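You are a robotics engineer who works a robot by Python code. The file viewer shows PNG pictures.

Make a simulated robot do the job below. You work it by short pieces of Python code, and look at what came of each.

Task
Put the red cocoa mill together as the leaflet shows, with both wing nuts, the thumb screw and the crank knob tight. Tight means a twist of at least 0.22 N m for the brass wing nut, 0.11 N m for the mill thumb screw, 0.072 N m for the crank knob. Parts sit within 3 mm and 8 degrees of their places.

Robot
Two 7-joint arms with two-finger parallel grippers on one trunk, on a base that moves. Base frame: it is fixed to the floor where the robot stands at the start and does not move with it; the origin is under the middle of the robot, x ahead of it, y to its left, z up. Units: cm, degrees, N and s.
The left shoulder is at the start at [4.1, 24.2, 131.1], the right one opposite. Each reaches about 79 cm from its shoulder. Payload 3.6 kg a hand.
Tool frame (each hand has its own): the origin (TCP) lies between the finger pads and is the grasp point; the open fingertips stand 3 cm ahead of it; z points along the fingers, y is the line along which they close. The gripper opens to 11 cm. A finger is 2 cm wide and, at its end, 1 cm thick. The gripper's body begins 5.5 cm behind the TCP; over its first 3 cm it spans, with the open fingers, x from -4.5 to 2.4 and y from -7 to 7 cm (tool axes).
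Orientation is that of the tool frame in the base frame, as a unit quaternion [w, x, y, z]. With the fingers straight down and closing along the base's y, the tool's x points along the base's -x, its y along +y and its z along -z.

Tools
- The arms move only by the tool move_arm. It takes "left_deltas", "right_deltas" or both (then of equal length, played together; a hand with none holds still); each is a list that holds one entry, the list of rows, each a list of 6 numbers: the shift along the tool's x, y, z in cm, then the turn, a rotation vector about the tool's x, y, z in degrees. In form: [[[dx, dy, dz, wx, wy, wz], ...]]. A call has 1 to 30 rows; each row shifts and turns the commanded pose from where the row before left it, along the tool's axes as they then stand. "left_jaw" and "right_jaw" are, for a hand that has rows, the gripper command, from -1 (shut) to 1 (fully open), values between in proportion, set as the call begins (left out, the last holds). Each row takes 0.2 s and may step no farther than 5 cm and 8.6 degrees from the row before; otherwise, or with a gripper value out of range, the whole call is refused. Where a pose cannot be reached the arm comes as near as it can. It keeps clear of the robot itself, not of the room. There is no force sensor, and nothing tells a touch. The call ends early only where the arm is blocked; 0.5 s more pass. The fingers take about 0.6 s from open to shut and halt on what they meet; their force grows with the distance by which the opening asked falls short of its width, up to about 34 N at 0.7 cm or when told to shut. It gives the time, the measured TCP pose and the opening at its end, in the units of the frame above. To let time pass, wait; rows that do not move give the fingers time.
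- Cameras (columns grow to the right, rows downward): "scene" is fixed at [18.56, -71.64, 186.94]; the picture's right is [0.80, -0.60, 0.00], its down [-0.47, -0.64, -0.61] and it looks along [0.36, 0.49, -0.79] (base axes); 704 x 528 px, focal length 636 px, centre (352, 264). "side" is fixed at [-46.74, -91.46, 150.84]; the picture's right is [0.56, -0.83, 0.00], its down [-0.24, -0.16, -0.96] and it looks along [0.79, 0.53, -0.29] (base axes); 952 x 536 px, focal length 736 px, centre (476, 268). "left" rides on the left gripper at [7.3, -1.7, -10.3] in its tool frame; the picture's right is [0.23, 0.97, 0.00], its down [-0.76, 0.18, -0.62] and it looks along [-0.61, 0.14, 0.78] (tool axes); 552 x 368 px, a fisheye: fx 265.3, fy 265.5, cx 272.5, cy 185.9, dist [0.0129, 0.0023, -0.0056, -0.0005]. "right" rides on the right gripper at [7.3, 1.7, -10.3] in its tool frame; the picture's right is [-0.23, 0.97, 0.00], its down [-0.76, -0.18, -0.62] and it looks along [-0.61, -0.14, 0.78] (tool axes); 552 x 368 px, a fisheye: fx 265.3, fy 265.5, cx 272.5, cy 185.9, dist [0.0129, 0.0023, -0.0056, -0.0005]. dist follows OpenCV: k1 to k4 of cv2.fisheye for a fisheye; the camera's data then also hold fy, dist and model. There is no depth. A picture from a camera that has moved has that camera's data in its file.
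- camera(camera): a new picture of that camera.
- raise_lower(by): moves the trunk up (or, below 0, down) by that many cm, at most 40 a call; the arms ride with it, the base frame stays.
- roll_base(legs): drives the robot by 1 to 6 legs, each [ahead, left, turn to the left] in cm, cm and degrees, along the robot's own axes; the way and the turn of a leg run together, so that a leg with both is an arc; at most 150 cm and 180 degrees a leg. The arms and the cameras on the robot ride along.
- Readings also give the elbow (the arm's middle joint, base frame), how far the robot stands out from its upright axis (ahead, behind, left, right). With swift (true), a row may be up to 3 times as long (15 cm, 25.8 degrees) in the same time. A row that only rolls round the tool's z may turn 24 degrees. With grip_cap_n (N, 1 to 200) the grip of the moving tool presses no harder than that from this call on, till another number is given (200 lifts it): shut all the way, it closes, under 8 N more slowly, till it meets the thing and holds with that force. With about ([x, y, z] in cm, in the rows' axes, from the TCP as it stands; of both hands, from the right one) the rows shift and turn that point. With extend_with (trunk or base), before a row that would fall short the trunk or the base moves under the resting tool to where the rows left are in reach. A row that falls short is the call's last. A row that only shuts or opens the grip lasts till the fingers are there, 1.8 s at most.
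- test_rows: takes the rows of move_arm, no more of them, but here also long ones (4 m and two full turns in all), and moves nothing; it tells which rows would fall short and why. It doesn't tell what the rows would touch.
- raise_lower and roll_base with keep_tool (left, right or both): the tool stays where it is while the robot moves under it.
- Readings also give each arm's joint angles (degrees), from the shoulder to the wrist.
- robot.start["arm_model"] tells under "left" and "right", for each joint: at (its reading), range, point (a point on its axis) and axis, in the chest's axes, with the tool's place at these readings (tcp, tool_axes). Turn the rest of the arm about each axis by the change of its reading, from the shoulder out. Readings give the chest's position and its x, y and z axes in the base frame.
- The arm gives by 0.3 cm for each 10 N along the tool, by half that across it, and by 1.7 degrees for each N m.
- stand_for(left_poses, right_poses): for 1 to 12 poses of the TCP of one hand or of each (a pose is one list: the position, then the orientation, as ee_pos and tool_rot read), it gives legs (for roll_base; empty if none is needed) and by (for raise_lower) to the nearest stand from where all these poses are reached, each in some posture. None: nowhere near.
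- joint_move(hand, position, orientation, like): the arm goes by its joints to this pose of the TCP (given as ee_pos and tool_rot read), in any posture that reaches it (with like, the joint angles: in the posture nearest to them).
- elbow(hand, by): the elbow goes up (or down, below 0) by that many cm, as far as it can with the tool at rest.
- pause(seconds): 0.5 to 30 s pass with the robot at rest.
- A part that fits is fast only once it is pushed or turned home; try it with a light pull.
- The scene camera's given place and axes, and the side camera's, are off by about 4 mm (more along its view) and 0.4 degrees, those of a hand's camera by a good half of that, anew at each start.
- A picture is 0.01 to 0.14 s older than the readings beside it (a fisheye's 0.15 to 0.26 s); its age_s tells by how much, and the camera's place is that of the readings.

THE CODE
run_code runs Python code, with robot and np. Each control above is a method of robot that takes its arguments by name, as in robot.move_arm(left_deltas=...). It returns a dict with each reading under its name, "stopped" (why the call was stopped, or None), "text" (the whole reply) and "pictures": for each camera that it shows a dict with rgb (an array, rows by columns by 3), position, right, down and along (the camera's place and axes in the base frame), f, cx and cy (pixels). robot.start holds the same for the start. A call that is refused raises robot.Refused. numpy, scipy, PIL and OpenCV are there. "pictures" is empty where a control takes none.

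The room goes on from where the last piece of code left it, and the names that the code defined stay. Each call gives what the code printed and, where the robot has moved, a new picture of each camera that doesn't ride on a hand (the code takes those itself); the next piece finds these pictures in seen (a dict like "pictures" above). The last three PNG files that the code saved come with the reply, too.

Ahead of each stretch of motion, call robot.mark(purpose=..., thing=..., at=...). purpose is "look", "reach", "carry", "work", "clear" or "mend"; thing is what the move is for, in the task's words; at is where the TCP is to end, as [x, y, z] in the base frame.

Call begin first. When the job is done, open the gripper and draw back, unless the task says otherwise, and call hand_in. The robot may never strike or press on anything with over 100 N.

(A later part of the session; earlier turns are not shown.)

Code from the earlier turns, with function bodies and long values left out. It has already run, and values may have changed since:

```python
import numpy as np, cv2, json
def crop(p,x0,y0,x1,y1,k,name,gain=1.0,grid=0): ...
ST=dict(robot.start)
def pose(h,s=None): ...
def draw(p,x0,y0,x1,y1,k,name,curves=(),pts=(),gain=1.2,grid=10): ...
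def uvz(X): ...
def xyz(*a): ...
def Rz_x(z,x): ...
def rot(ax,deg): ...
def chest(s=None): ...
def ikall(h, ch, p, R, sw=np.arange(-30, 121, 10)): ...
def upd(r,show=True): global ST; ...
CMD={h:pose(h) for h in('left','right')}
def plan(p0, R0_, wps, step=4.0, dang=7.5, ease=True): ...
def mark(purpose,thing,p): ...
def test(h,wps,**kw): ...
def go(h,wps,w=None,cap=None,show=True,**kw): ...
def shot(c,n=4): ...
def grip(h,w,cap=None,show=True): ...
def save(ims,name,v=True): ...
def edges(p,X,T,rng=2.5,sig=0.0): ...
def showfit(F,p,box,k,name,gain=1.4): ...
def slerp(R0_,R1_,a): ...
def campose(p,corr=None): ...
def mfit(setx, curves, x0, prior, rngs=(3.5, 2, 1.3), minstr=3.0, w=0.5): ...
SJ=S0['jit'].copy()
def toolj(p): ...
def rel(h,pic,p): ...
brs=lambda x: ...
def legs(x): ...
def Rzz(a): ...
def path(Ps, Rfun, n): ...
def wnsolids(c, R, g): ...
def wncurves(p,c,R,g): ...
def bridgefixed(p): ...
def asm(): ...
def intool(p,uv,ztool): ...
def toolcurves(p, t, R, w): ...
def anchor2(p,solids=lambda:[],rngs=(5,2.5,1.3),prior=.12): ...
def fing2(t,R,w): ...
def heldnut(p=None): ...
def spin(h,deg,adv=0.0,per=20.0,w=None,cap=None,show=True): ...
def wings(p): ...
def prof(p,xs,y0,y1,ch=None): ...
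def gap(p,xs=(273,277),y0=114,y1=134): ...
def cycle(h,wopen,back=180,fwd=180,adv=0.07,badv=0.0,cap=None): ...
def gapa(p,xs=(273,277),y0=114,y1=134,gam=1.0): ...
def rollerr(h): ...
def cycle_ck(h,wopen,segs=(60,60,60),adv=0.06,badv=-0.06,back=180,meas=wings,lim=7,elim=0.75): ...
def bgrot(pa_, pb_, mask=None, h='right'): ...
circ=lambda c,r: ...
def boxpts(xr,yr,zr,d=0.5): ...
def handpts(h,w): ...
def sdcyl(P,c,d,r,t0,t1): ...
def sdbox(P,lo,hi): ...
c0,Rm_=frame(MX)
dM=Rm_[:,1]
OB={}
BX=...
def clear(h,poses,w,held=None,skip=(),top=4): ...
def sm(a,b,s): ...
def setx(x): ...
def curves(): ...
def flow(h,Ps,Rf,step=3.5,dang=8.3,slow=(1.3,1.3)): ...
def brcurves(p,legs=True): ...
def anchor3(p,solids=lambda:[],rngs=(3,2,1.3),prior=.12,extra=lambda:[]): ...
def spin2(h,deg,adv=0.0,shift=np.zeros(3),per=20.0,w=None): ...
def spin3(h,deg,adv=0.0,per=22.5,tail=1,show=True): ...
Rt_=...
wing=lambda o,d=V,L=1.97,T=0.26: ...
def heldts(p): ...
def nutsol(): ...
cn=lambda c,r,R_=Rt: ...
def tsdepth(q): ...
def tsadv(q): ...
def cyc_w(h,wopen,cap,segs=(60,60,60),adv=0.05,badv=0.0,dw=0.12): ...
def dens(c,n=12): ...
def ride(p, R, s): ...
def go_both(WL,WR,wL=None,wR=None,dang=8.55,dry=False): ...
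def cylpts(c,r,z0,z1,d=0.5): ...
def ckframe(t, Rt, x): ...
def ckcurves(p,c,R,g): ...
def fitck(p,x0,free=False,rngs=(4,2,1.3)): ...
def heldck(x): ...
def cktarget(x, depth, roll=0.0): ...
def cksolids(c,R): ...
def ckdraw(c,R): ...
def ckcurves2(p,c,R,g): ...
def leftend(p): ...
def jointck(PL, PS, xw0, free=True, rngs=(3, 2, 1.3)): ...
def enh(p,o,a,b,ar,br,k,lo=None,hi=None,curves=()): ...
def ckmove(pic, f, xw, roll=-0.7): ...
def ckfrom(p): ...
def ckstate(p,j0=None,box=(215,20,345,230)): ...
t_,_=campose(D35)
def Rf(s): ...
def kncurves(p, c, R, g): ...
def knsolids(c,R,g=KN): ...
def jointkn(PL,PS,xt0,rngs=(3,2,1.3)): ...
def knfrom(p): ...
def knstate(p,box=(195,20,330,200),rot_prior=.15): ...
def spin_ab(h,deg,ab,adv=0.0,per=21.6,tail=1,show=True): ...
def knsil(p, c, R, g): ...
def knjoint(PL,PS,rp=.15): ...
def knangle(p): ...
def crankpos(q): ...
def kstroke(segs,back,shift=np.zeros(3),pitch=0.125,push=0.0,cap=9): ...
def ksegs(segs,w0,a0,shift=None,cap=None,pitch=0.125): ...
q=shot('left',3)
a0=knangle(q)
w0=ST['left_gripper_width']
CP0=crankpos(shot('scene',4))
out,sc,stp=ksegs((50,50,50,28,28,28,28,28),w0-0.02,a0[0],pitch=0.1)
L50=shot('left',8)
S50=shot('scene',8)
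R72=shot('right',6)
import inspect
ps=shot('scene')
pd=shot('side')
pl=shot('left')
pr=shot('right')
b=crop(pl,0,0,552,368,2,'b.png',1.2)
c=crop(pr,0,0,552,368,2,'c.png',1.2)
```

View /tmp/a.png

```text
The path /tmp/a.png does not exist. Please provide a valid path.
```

```python
import os; print(os.getcwd(), os.listdir('.')[:80])
a=crop(ps,330,100,620,330,5,'a.png',1.2,20)
print([k for k in OB]); 
for s in OB['mill']: print(uvz(s[0]),uvz(s[1]),s[2:])
print(ST['text'] if 'text' in ST else {k:v for k,v in ST.items() if k!='pictures'})
```

```text
/workdir/runs/start0 ['now.json', '.link', 'r.png', 't.png', '.new', 'a.png', '.mark', 'c.png', 's.png', '.shown', 'd.png', 'l.png', 'printed.txt', 'pics', 'b.png']
['mill', 'nut1', 'hopper', 'nut2', 'holder', 'pegs', 'ts', 'leaflet', 'crank']
[ 79.86 -24.26 110.1 ] [ 0.  1. -0.] (np.float64(4.468187746133281), 0, np.float64(0.7996093006276105))
[ 79.86 -24.26 110.1 ] [ 0.  1. -0.] (np.float64(2.762062433410127), 0.5, np.float64(10.698553373557314))
[ 79.86 -24.26 110.1 ] [ 0.  1. -0.] (np.float64(1.5293600527540312), 5, np.float64(12.527878104287932))
[ 79.87 -18.79 110.1 ] [-0.  0.  1.] (np.float64(2.584807578906077), 0, np.float64(5.214525026243932))
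[ 79.87 -18.79 110.1 ] [-0.  0.  1.] (1.6, -17, 0)
[ 79.86 -23.81 110.1 ] [ 1. -0.  0.] (0.8, -6.5, 6.5)
[ 85.44 -24.27 110.11] [ 0.  1. -0.] (np.float64(0.3692051241066839), -5, 0)
[ 74.27 -24.24 110.1 ] [ 0.  1. -0.] (np.float64(0.3692051241066839), -5, 0)
[ 79.86 -24.26 110.1 ] [ 0.  1. -0.] (4.31, -0.78, 0)
[ 85.44 -24.27 110.11] [ 0.  1. -0.] (0.95, -0.78, 0)
[ 74.27 -24.24 110.1 ] [ 0.  1. -0.] (0.95, -0.78, 0)
[ 79.86 -24.26 110.1 ] [ 0.  1. -0.] (4.31, -1.55, -0.7)
[ 79.86 -24.26 110.1 ] [ 0.  1. -0.] (1.41, -2.6, -1.5)
[ 85.46 -28.44 110.11] [ 0.  1. -0.] (np.float64(0.9202279933709767), 0, np.float64(3.3672035502851374))
[ 74.24 -28.41 110.11] [ 0.  1. -0.] (np.float64(0.9202279933709767), 0, np.float64(3.3672035502851374))
[ 79.85 -28.43 110.11] [ 0.  1. -0.] (np.float64(1.0857085711133072), np.float64(-0.7919851172070314), 0.7)
[ 79.85 -27.98 110.11] [ 1. -0.  0.] (0.6, -5.5, 5.5)
[ 79.86 -24.26 110.1 ] [ 0.  1. -0.] (0.75, 12, 15.3)
[ 79.87 -18.8  110.1 ] [0. 0. 1.] (3, -18, -14)
clock: 0.0
left_ee_pos: [34.67, -4.24, 132.67]
left_tool_rot: [0.0, -0.001, 1.0, 0.0]
left_gripper_width: 11.0
left_joint angles: [124.6, 5.4, -86.8, 90.5, -97.9, 117.1, -131.7]
left_elbow: [31.0, 24.22, 147.43]
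right_ee_pos: [32.78, -34.42, 130.99]
right_tool_rot: [0.001, 0.001, 1.0, -0.001]
right_gripper_width: 10.99
right_joint angles: [5.2, 136.0, 10.0, 118.4, 163.9, -93.1, 54.7]
right_elbow: [6.14, -45.62, 153.91]
trunk travel left (down, up): [-42.6, 33.7]
robot x, y, heading: [-0.28, 0.15, -0.2]
stands out: [40.6, 27.0, 30.7, 53.2]
chest position: [2.09, -0.02, 131.15]
chest axes: [[0.9983, 0.0, -0.059], [0.0, 1.0, 0.0002], [0.059, -0.0002, 0.9983]]
at 373 s; pictures: a.png
```

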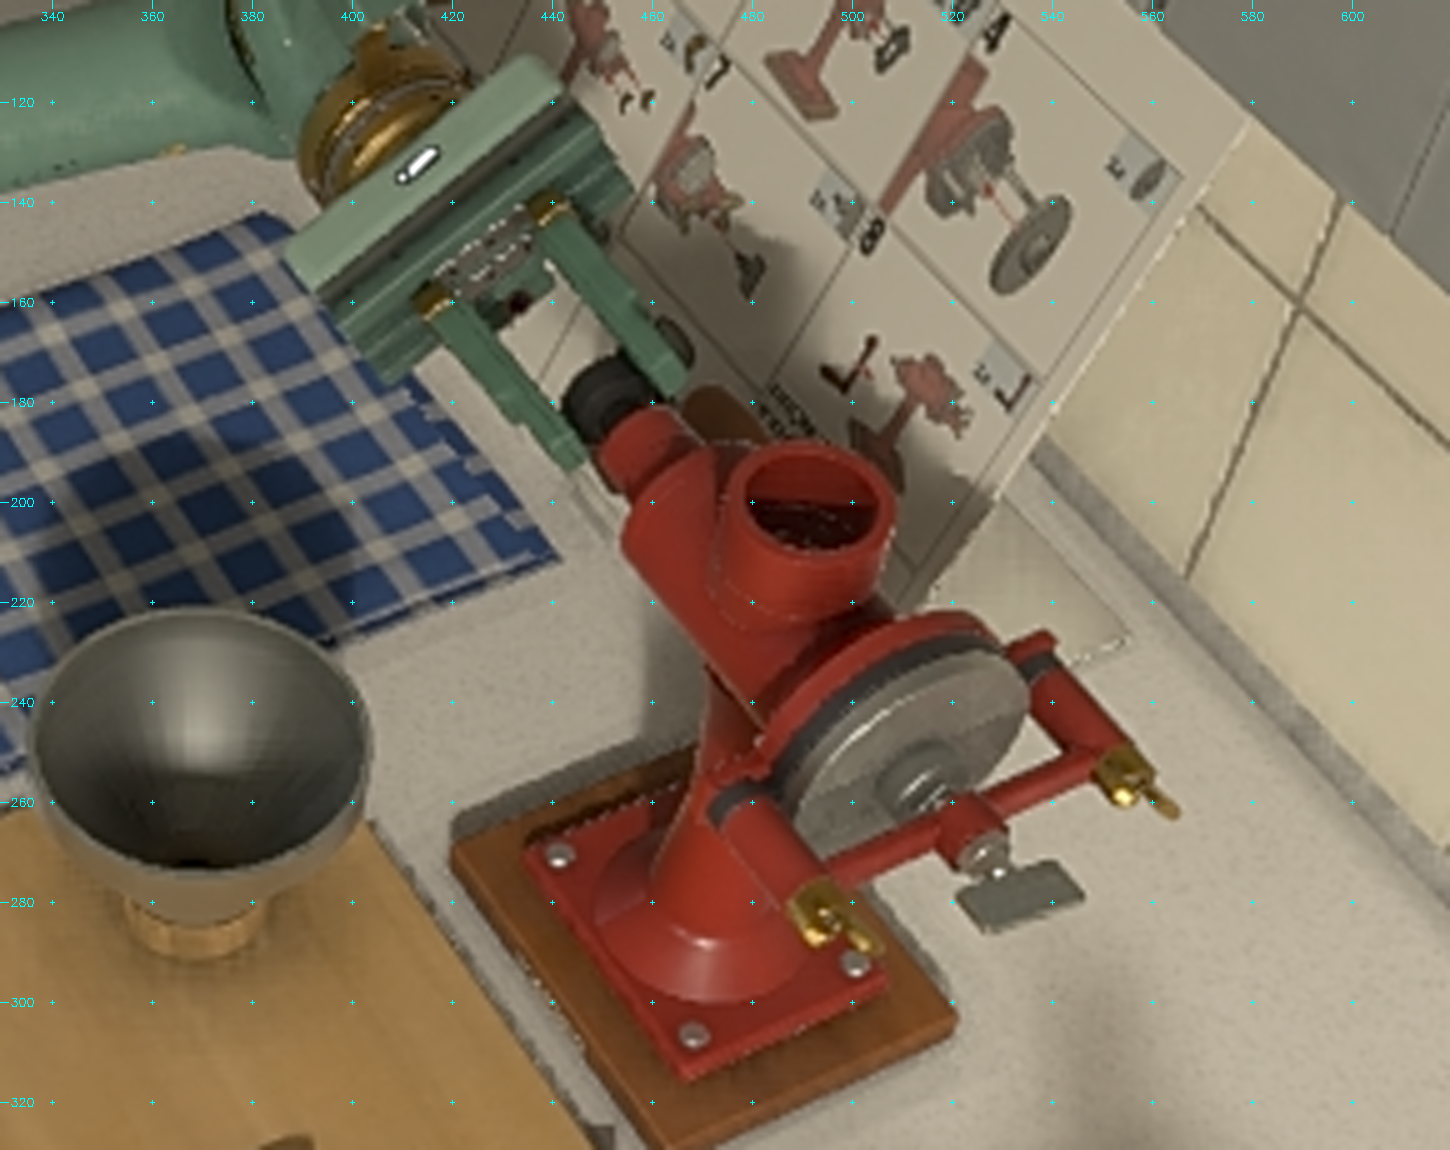

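```python
eU=xyz(1,0,0)-xyz(0,0,0); eV=xyz(0,1,0)-xyz(0,0,0); eZ=np.array([0,0,1.])
def crankcurves(th):
    d=np.sin(np.radians(th))*eU-np.cos(np.radians(th))*eZ; n=np.cross(dM,d)
    a=np.linspace(0,2*np.pi,40); C=[]
    for t,r in((13.2,1.36),(20.6,1.2),(14,1.2)):
        C.append(c0+dM*t+11.15*d+r*(np.outer(np.cos(a),d)+np.outer(np.sin(a),n)))
    for s in(-1,1): C.append(c0+dM*13.2+s*0.89*n+np.outer(np.linspace(1,10,12),d))
    return C
ims=[];ims2=[];ims3=[]
for th in(40,48,56):
    ims.append(draw(ps,440,150,520,220,7,'t.png',crankcurves(th),grid=0))
    ims2.append(draw(pl,200,120,340,240,4,'t.png',crankcurves(th),grid=0,gain=1.8))
    ims3.append(draw(pd,520,250,600,320,7,'t.png',crankcurves(th),grid=0,gain=1.8))
save([np.hstack(ims),np.hstack(ims2),np.hstack(ims3)],'a.png')
```

```text
at 373 s; pictures: t.png, a.png
```

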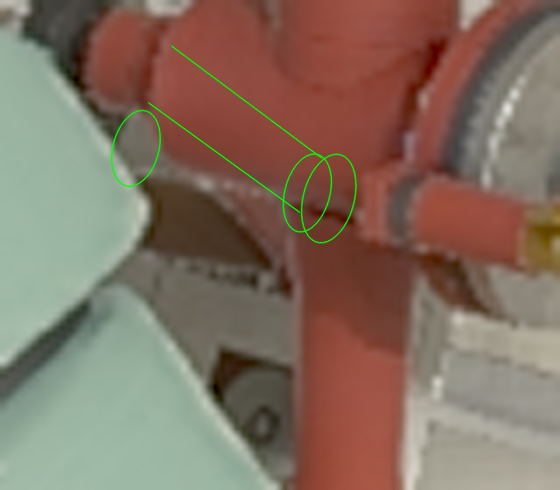

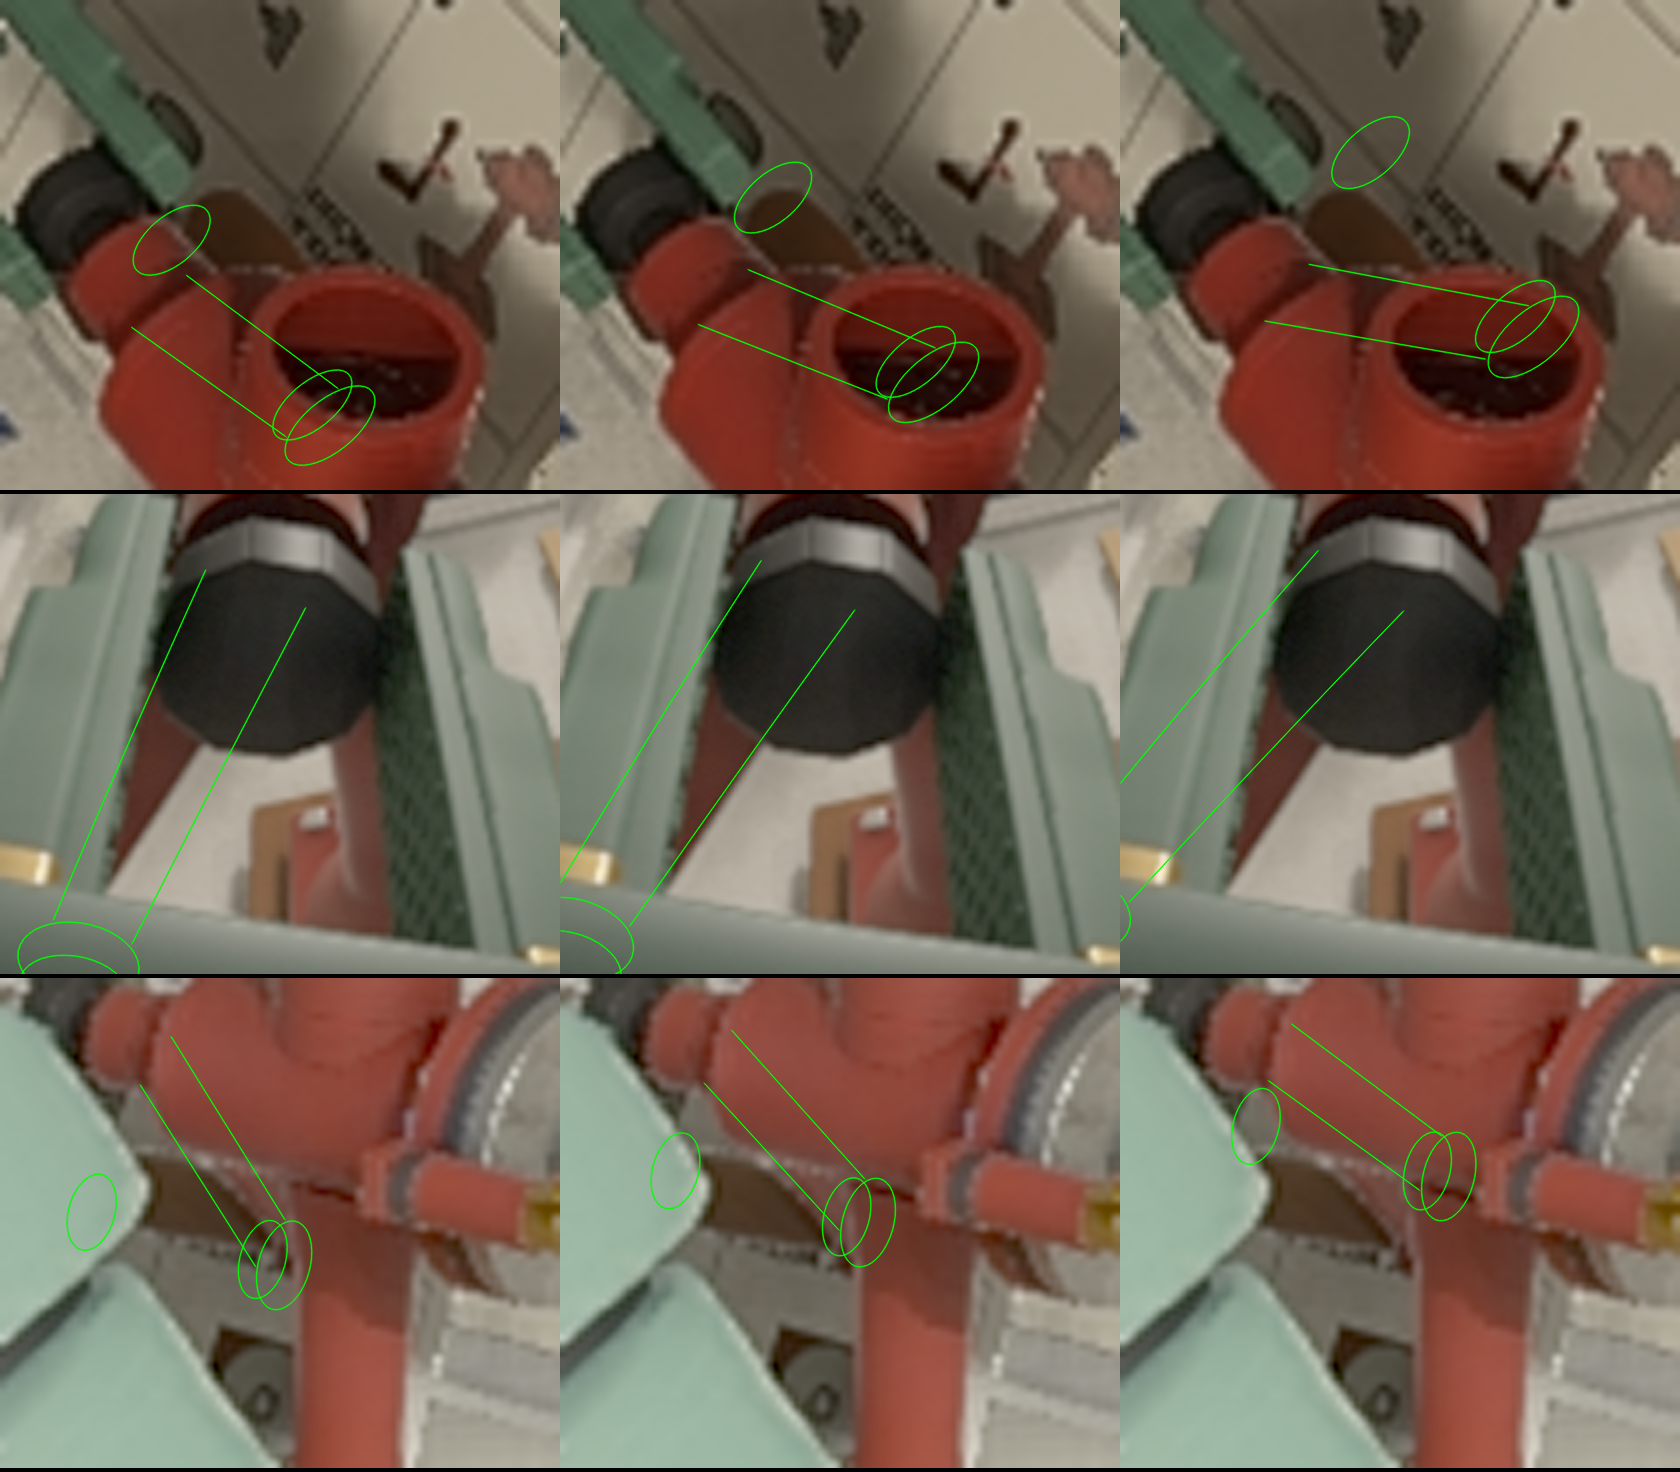

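```python
print(ST['chest position'],ST['right_joint angles'],ST['left_joint angles'])
uM=np.cross(dM,eZ); uM/=np.linalg.norm(uM); print(uvz(uM))
def burrpose(psi,th,tedge=-0.98,xoff=0.0):
    # pads cover the disc's top line up to axial station tedge; th = turn about the mill axis (positive: top toward the wall)
    z=np.sin(np.radians(psi))*uM+np.cos(np.radians(psi))*dM; x=-np.cos(np.radians(psi))*uM+np.sin(np.radians(psi))*dM
    R=Rz_x(z,x)
    if psi<60: p=c0+dM*tedge-2.87*z-xoff*x
    else: p=c0+dM*tedge-1.0*x-(1.9)*z
    Q=rot(dM,th); return c0+Q@(p-c0),Q@R
print(uvz(rot(dM,20)@eZ))
OBs=dict(OB)
OB['mill_rest']=[s for i,s in enumerate(OB['mill']) if i not in(8,11)]
for psi in(0,15,20,25,30,35,40,90):
    for th0 in(-35,-23,-10):
        P=[burrpose(psi,t) for t in np.linspace(th0,th0+46,5)]
        o=[[x for x in ikall('right',chest(),*P[i],(20,45,70)) if x[1][1]<90 and x[1][5]<0] for i in(0,4)]
        print(psi,th0,[ (max([round(x[3]) for x in oo]) if oo else None) for oo in o],[round(np.linalg.norm(P[i][0]-19*P[i][1][:,2]-(chest()[0]+chest()[1]@[1.96,-24.16,0])),1) for i in(0,4)],clear('right',P,8.7,skip=('mill',),top=4))
```

```text
[20.72, -26.3, 131.37] [30.3, 27.7, -7.3, 74.4, 142.7, -90.7, 62.1] [29.3, 41.3, -11.5, 68.7, -77.4, 96.7, -146.0]
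[ 1. -0.  0.]
[ 0.34 -0.    0.94]
0 -35 [None, None] [np.float64(63.3), np.float64(63.3)] [((0.95, 0), ('finger', 'mill_rest')), ((1.62, 0), ('finger', 'nut1')), ((1.62, 0), ('finger', 'nut2')), ((1.74, 4), ('block', 'ts'))]
0 -23 [None, None] [np.float64(63.3), np.float64(63.3)] [((0.95, 0), ('finger', 'mill_rest')), ((1.74, 4), ('block', 'ts')), ((2.3, 4), ('finger', 'ts')), ((2.53, 4), ('finger', 'nut1'))]
0 -10 [None, None] [np.float64(63.3), np.float64(63.3)] [((0.95, 0), ('finger', 'mill_rest')), ((1.53, 4), ('finger', 'nut1')), ((1.53, 4), ('finger', 'nut2')), ((1.74, 4), ('block', 'ts'))]
15 -35 [12, 18] [np.float64(60.2), np.float64(57.8)] [((0.25, 0), ('finger', 'nut2')), ((0.69, 0), ('finger', 'mill_rest')), ((1.46, 4), ('block', 'ts')), ((2.11, 0), ('block', 'nut2'))]
15 -23 [16, 18] [np.float64(59.3), np.float64(57.7)] [((0.69, 0), ('finger', 'mill_rest')), ((1.24, 4), ('finger', 'nut2')), ((1.46, 4), ('block', 'ts')), ((2.11, 0), ('block', 'nut2'))]
15 -10 [17, 20] [np.float64(58.5), np.float64(57.9)] [((0.19, 4), ('finger', 'nut2')), ((0.69, 0), ('finger', 'mill_rest')), ((1.46, 4), ('block', 'ts')), ((2.11, 0), ('block', 'nut2'))]
20 -35 [16, 22] [np.float64(59.3), np.float64(56.0)] [((-0.1, 0), ('finger', 'nut2')), ((0.61, 4), ('finger', 'mill_rest')), ((1.45, 0), ('block', 'ts')), ((1.7, 4), ('block', 'nut2'))]
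20 -23 [18, 27] [np.float64(58.1), np.float64(55.9)] [((0.61, 4), ('finger', 'mill_rest')), ((0.84, 4), ('finger', 'nut2')), ((1.45, 0), ('block', 'ts')), ((1.7, 4), ('block', 'nut2'))]
20 -10 [19, 27] [np.float64(57.0), np.float64(56.2)] [((-0.2, 4), ('finger', 'nut2')), ((0.61, 4), ('finger', 'mill_rest')), ((1.45, 0), ('block', 'ts')), ((1.7, 4), ('block', 'nut2'))]
25 -35 [15, 30] [np.float64(58.5), np.float64(54.2)] [((-0.44, 0), ('finger', 'nut2')), ((0.53, 0), ('finger', 'mill_rest')), ((1.23, 4), ('block', 'nut2')), ((1.51, 0), ('block', 'ts'))]
25 -23 [19, 31] [np.float64(56.9), np.float64(54.1)] [((0.45, 4), ('finger', 'nut2')), ((0.53, 0), ('finger', 'mill_rest')), ((1.23, 4), ('block', 'nut2')), ((1.51, 0), ('block', 'ts'))]
25 -10 [21, 30] [np.float64(55.5), np.float64(54.6)] [((-0.54, 4), ('finger', 'nut2')), ((0.53, 0), ('finger', 'mill_rest')), ((1.23, 4), ('block', 'nut2')), ((1.51, 0), ('block', 'ts'))]
30 -35 [14, 33] [np.float64(57.7), np.float64(52.6)] [((-0.71, 0), ('finger', 'nut2')), ((0.45, 0), ('finger', 'mill_rest')), ((0.71, 4), ('block', 'nut2')), ((1.29, 1), ('body', 'nut2'))]
30 -23 [21, 32] [np.float64(55.8), np.float64(52.5)] [((0.18, 4), ('finger', 'nut2')), ((0.45, 0), ('finger', 'mill_rest')), ((0.71, 4), ('block', 'nut2')), ((1.29, 0), ('body', 'nut2'))]
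30 -10 [22, 31] [np.float64(54.1), np.float64(53.0)] [((-0.71, 4), ('finger', 'nut2')), ((0.45, 0), ('finger', 'mill_rest')), ((0.71, 4), ('block', 'nut2')), ((1.29, 0), ('body', 'nut2'))]
35 -35 [18, 34] [np.float64(57.1), np.float64(51.1)] [((-0.76, 0), ('finger', 'nut2')), ((0.14, 4), ('block', 'nut2')), ((0.38, 0), ('finger', 'mill_rest')), ((0.66, 2), ('body', 'nut2'))]
35 -23 [21, 39] [np.float64(54.9), np.float64(50.9)] [((0.02, 4), ('finger', 'nut2')), ((0.14, 4), ('block', 'nut2')), ((0.38, 0), ('finger', 'mill_rest')), ((0.66, 1), ('body', 'nut2'))]
35 -10 [23, 38] [np.float64(52.9), np.float64(51.6)] [((-0.76, 4), ('finger', 'nut2')), ((0.14, 3), ('block', 'nut2')), ((0.38, 0), ('finger', 'mill_rest')), ((0.66, 0), ('body', 'nut2'))]
40 -35 [26, 41] [np.float64(56.5), np.float64(49.7)] [((-0.8, 0), ('finger', 'nut2')), ((-0.47, 3), ('block', 'nut2')), ((0.29, 3), ('body', 'nut2')), ((0.31, 0), ('finger', 'mill_rest'))]
40 -23 [24, 41] [np.float64(54.0), np.float64(49.5)] [((-0.47, 2), ('block', 'nut2')), ((0.01, 4), ('finger', 'nut2')), ((0.29, 2), ('body', 'nut2')), ((0.31, 0), ('finger', 'mill_rest'))]
40 -10 [23, 39] [np.float64(51.8), np.float64(50.2)] [((-0.8, 4), ('finger', 'nut2')), ((-0.47, 1), ('block', 'nut2')), ((0.27, 4), ('finger', 'mill_rest')), ((0.28, 1), ('body', 'nut2'))]
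90 -35 [12, 14] [np.float64(57.6), np.float64(47.3)] [((-2.84, 0), ('wrist', 'board')), ((-2.14, 0), ('wrist', 'counter')), ((-1.9, 0), ('wrist', 'racks')), ((0.18, 0), ('wrist', 'pegs'))]
90 -23 [19, 12] [np.float64(53.9), np.float64(47.1)] [((0.02, 0), ('wrist', 'racks')), ((0.42, 3), ('block', 'nut2')), ((0.68, 2), ('body', 'nut2')), ((0.98, 4), ('finger', 'mill_rest'))]
90 -10 [23, 9] [np.float64(50.5), np.float64(48.2)] [((0.14, 4), ('finger', 'mill_rest')), ((0.42, 2), ('block', 'nut2')), ((0.66, 1), ('body', 'nut2')), ((1.02, 1), ('block', 'mill_rest'))]
at 373 s; pictures: none, as the robot has not moved
```

```python
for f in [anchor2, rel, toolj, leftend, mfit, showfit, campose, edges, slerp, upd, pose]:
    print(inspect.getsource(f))
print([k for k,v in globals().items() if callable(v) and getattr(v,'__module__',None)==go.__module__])
PG=burrpose(15,-23); PA=(PG[0]-6.5*PG[1][:,2],PG[1])
R0_=CMD['right'][1]
W=flow('right',[CMD['right'][0],PG[0]-14*PG[1][:,2],PA[0]],lambda s: slerp(R0_,PG[1],min(1,s*1.15)))
print(len(W),clear('right',W,10.5,top=4)); print(test('right',W+[(PG[0],PG[1],1.5)],dang=8.55))
print(clear('right',[(PG[0]-s*PG[1][:,2],PG[1]) for s in np.arange(0,7,.5)],10.2,top=5))
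```

```text
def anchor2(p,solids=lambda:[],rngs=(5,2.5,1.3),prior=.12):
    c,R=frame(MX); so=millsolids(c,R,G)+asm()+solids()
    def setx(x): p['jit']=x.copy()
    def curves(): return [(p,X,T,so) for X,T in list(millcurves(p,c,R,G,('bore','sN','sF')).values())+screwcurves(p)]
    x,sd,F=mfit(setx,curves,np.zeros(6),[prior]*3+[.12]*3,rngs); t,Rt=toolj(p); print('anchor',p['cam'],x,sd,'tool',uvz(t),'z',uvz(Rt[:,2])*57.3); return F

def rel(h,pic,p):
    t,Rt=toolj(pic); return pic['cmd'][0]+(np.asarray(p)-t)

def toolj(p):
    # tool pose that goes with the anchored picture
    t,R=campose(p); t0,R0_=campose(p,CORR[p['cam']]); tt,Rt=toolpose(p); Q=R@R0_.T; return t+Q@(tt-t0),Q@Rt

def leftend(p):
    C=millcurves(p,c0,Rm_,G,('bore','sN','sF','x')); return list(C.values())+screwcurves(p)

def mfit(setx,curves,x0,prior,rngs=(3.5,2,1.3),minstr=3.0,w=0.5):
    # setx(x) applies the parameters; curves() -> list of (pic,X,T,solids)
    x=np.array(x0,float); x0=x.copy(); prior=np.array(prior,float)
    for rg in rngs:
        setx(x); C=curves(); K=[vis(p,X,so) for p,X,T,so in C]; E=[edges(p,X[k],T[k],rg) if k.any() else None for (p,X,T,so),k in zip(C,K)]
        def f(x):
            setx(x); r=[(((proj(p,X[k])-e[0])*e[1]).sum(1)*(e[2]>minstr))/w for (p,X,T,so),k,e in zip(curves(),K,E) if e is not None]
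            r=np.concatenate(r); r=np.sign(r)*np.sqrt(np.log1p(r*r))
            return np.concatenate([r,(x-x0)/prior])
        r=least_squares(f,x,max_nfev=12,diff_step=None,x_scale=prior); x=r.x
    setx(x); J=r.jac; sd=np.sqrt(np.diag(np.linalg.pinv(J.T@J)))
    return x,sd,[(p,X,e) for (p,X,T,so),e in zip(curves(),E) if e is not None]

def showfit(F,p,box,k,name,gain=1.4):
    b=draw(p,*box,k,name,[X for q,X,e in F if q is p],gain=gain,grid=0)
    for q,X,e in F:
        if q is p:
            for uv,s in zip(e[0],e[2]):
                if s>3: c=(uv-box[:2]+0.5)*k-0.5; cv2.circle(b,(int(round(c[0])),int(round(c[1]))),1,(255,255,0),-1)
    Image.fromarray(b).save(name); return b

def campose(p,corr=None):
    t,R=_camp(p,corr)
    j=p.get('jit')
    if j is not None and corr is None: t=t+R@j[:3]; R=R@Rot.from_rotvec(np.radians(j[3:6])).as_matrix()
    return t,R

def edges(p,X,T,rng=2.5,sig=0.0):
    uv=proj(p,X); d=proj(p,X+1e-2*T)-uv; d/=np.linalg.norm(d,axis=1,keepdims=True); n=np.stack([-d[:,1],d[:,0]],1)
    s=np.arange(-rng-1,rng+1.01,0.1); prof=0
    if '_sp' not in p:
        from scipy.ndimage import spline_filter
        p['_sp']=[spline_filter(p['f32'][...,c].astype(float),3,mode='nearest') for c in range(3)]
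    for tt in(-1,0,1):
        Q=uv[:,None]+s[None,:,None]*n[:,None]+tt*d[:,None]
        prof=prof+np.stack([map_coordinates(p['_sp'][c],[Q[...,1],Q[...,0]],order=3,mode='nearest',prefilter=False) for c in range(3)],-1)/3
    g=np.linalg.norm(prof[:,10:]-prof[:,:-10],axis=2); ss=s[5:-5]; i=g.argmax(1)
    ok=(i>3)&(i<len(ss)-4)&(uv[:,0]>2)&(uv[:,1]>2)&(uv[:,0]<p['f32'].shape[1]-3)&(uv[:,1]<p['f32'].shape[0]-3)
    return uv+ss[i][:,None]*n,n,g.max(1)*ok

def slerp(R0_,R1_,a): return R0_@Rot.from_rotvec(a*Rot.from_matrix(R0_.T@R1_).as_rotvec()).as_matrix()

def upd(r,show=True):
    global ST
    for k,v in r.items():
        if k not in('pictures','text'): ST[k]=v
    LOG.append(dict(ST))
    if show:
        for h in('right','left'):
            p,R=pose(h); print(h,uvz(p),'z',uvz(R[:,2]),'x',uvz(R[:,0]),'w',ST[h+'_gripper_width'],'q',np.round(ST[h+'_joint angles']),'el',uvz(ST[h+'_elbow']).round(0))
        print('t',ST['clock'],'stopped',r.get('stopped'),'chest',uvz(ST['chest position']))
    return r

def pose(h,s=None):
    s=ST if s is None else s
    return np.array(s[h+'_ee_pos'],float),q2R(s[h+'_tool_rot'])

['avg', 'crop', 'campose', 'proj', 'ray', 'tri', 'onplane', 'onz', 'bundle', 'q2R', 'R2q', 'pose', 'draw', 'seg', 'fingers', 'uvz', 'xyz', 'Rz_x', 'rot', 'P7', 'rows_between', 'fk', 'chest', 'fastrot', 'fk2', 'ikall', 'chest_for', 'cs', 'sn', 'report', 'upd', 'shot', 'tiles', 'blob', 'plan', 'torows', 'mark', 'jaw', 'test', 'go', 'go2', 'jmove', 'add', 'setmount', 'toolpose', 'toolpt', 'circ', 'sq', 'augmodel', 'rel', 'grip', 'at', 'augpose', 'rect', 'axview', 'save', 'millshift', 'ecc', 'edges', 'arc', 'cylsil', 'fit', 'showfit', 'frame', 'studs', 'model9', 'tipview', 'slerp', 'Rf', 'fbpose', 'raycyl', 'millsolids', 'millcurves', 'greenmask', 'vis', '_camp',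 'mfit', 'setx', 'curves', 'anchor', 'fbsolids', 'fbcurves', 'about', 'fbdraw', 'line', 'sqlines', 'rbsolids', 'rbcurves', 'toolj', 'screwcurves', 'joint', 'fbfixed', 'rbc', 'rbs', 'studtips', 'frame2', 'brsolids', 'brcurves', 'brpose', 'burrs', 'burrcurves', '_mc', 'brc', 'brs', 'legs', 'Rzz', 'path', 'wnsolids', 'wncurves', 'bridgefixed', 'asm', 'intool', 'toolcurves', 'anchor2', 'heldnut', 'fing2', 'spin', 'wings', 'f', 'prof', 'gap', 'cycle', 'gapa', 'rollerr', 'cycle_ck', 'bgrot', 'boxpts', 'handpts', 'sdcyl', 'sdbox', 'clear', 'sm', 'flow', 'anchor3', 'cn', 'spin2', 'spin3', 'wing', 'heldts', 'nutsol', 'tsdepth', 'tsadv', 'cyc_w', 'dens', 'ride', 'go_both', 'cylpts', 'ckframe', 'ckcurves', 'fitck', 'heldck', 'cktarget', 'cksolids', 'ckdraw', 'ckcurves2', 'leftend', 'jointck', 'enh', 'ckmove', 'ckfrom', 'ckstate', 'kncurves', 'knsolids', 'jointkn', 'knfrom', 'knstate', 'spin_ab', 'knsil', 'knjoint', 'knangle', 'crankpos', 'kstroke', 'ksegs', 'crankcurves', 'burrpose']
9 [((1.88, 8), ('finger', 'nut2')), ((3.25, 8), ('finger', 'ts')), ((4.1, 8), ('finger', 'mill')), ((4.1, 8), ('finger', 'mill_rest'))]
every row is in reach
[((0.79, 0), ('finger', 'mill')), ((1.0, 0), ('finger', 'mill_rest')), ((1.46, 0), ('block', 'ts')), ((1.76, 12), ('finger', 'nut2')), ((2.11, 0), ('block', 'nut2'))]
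at 373 s; pictures: scene, side
```

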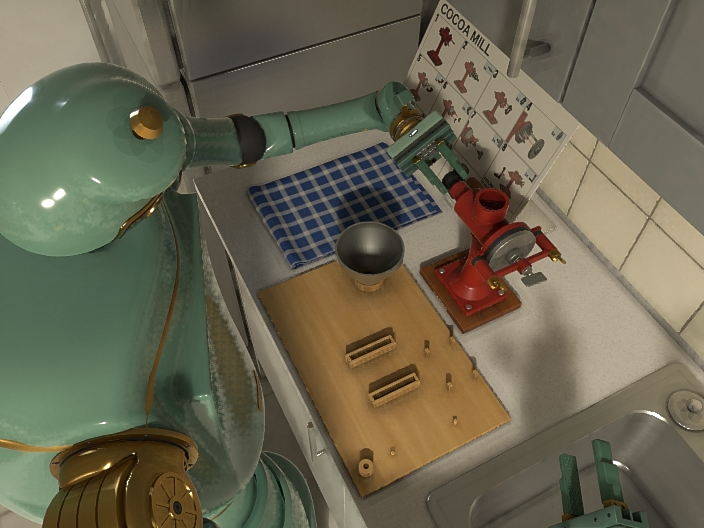

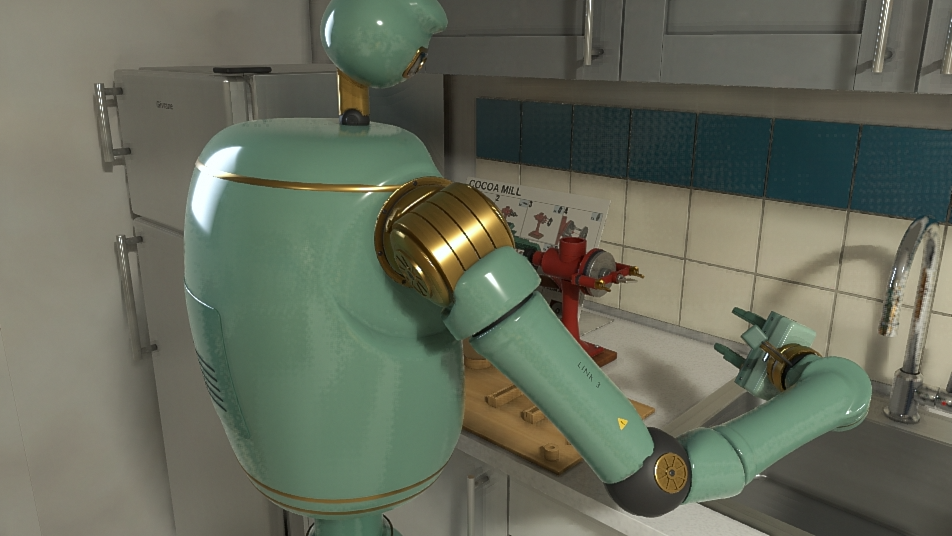

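```python
PA=(PG[0]-2.5*PG[1][:,2],PG[1])
W=flow('right',[CMD['right'][0],PG[0]-15*PG[1][:,2],PG[0]-8*PG[1][:,2],PA[0]],lambda s: slerp(R0_,PG[1],min(1,s*1.35)))
cl=clear('right',W,10.2,top=4); print(len(W),cl)
assert cl[0][0][0]>1.2
pl0=pl
mark('reach','turning burr (held to tighten the crank knob)',PG[0])
go('right',W+[W[-1]],w=10.2,dang=8.55)
pr=shot('right'); pl=shot('left'); ps=shot('scene'); ps['jit']=SJ
F=anchor2(pr,prior=.25)
print('cmd',uvz(CMD['right'][0]),'left',uvz(pose('left')[0]),rollerr('left'),ST['left_gripper_width'],uvz(ST['chest position']))
a=showfit(F,pr,(130,0,430,230),5,'a.png')
b=crop(ps,420,160,640,380,5,'b.png',1.2)
```

```text
11 [((1.76, 10), ('finger', 'nut2')), ((1.87, 10), ('finger', 'mill')), ((3.06, 9), ('finger', 'ts')), ((3.23, 10), ('finger', 'mill_rest'))]
right t 376.5 [ 78.65 -30.25 109.6 ] err [0.09 0.17 0.03] [-0.    0.14 -0.05] w 10.2 q [ 52. -10. -11.  36. 127. -94.  -0.] el [ 46. -48. 113.]
anchor right [ 0.25  0.08 -0.06  0.11 -0.3  -0.22] [0.02 0.02 0.02 0.08 0.06 0.05] tool [ 78.66 -30.31 109.78] z [13.77 55.39  5.07]
cmd [ 78.56 -30.42 109.57] left [ 79.82  -6.18 110.32] 0.15 3.02 [ 24.79 -22.5  131.37]
at 376 s; pictures: scene, side, a.png, b.png
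```

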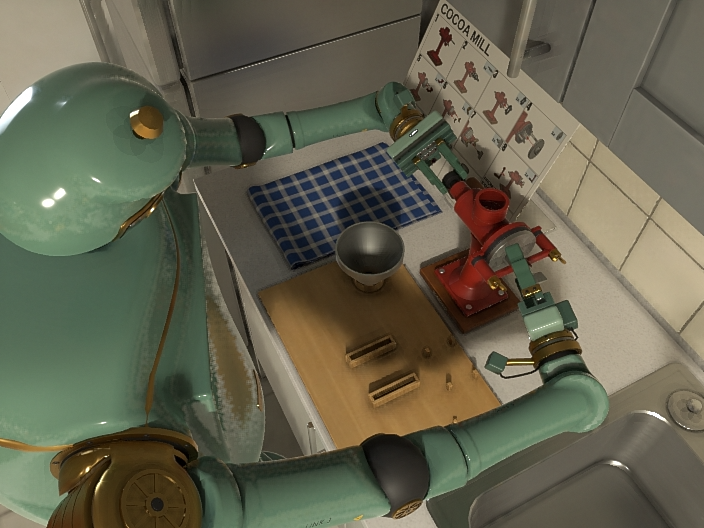

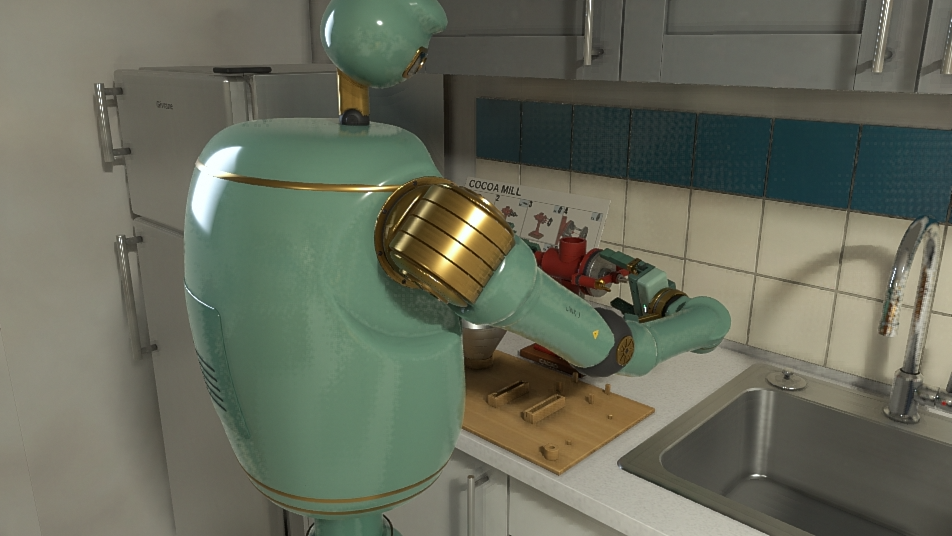

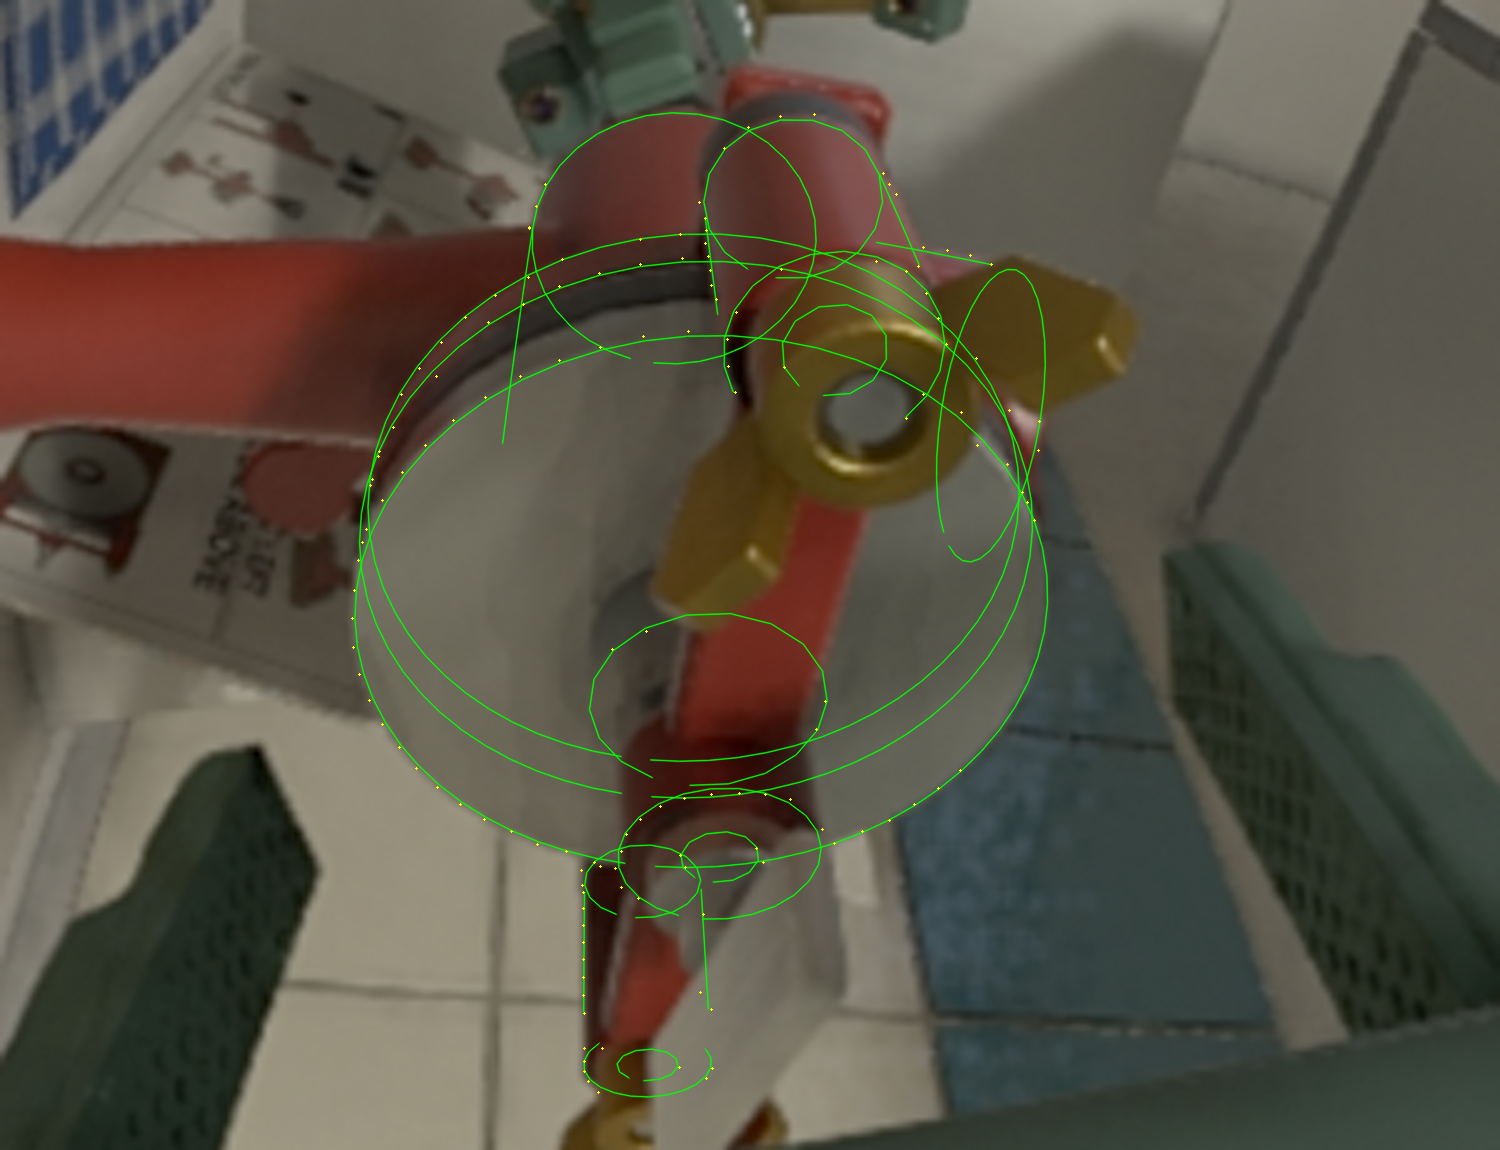

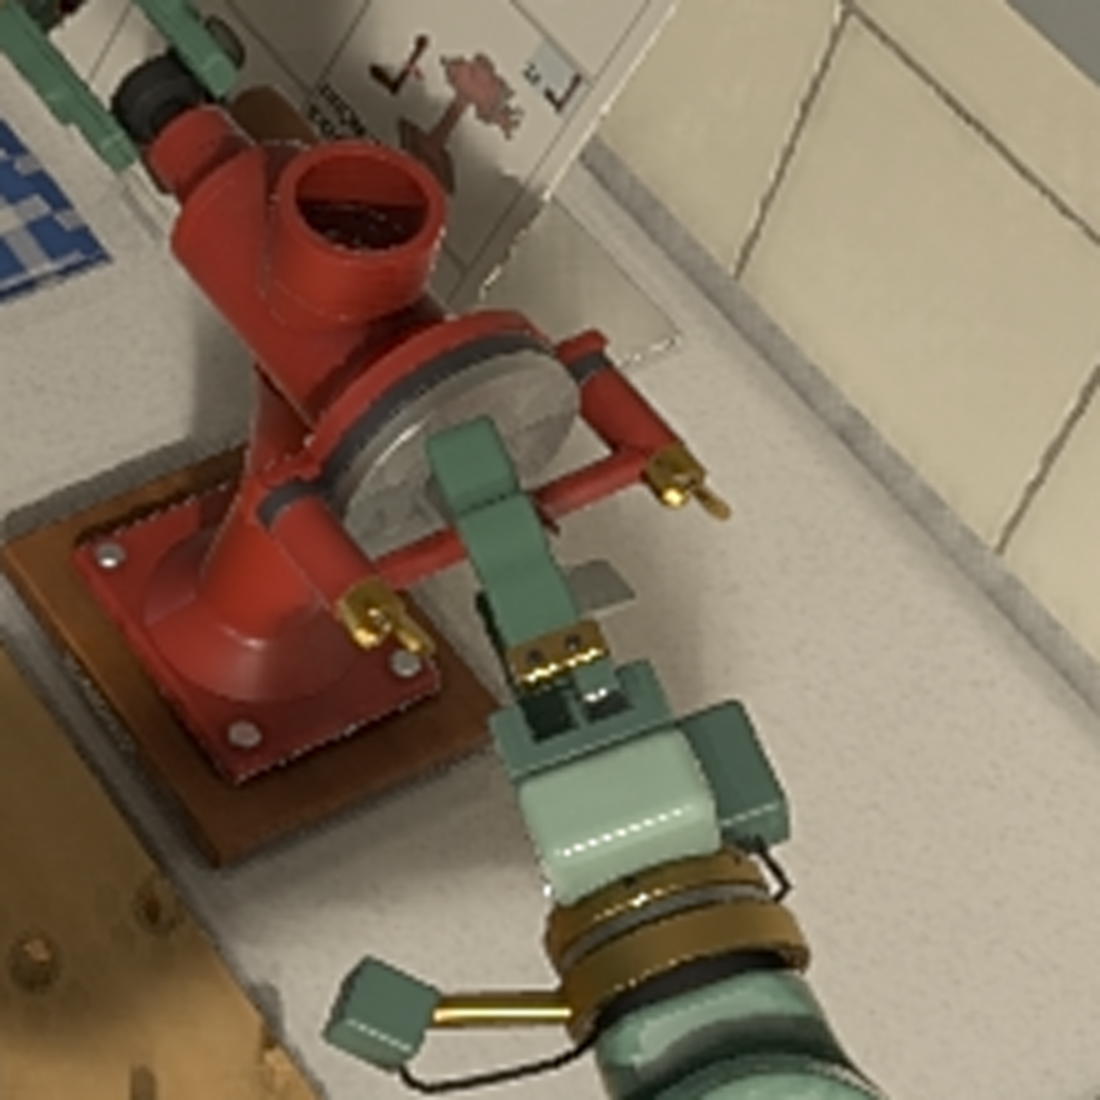

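```python
offR=toolj(pr)[0]-pr['cmd'][0]; print(uvz(offR))
go('right',[(PG[0]-offR,PG[1],1.3)])
grip('right',0,cap=20)
robot.pause(0.5)
pr=shot('right'); pl=shot('left'); ps=shot('scene'); ps['jit']=SJ
F=anchor2(pr,prior=.25)
t_,Rt_=toolj(pr); print('tip station',(t_+2.87*Rt_[:,2]-c0)@dM,'cmd',uvz(CMD['right'][0]),'left',uvz(pose('left')[0]),rollerr('left'),ST['left_gripper_width'])
a=crop(pr,100,0,450,260,4,'a.png',1.5)
b=crop(ps,470,200,570,300,9,'b.png',1.2)
```

```text
[0.1  0.11 0.21]
right t 377.3 [ 79.12 -28.03 109.45] err [ 0.06  0.1  -0.16] [ 0.01  0.3  -0.05] w 10.2 q [ 54. -12. -11.  32. 125. -91.  -3.] el [ 46. -46. 114.]
grip 8.5 [ 79.1  -28.01 109.48] None t 378.4
Traceback (most recent call last):
  File "code185", line 4, in <module>
    robot.pause(0.5)
    ~~~~~~~~~~~^^^^^
TypeError: Robot.__getattr__.<locals>.call() takes 0 positional arguments but 1 was given
at 378 s; pictures: scene, side
```

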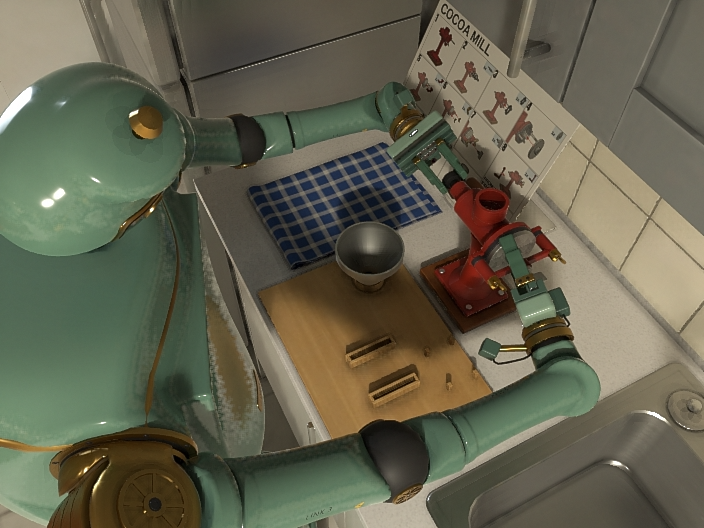

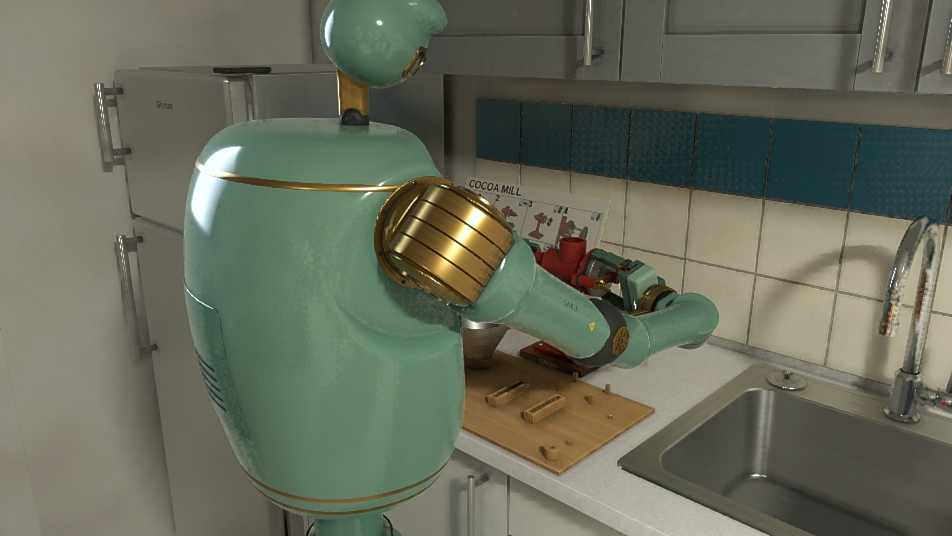

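```python
pr=shot('right'); pl=shot('left'); ps=shot('scene'); ps['jit']=SJ
F=anchor2(pr,prior=.25)
t_,Rt_=toolj(pr); print('tip station',(t_+2.87*Rt_[:,2]-c0)@dM,'cmd',uvz(CMD['right'][0]),'left',uvz(pose('left')[0]),rollerr('left'),ST['left_gripper_width'])
a=crop(pr,100,0,450,260,4,'a.png',1.5)
b=crop(ps,470,200,570,300,9,'b.png',1.2)
print(bgrot(pl0,pl,h='left'))
```

```text
anchor right [ 0.27  0.1  -0.01  0.17 -0.24 -0.22] [0.01 0.02 0.01 0.07 0.05 0.05] tool [ 79.12 -28.02 109.79] z [13.59 55.41  5.28]
tip station -0.988122018769343 cmd [ 79.06 -28.12 109.61] left [ 79.82  -6.18 110.32] 0.29 3.02
(array([0.07, 0.06, 0.02]), 299, 0.3)
at 378 s; pictures: a.png, b.png
```

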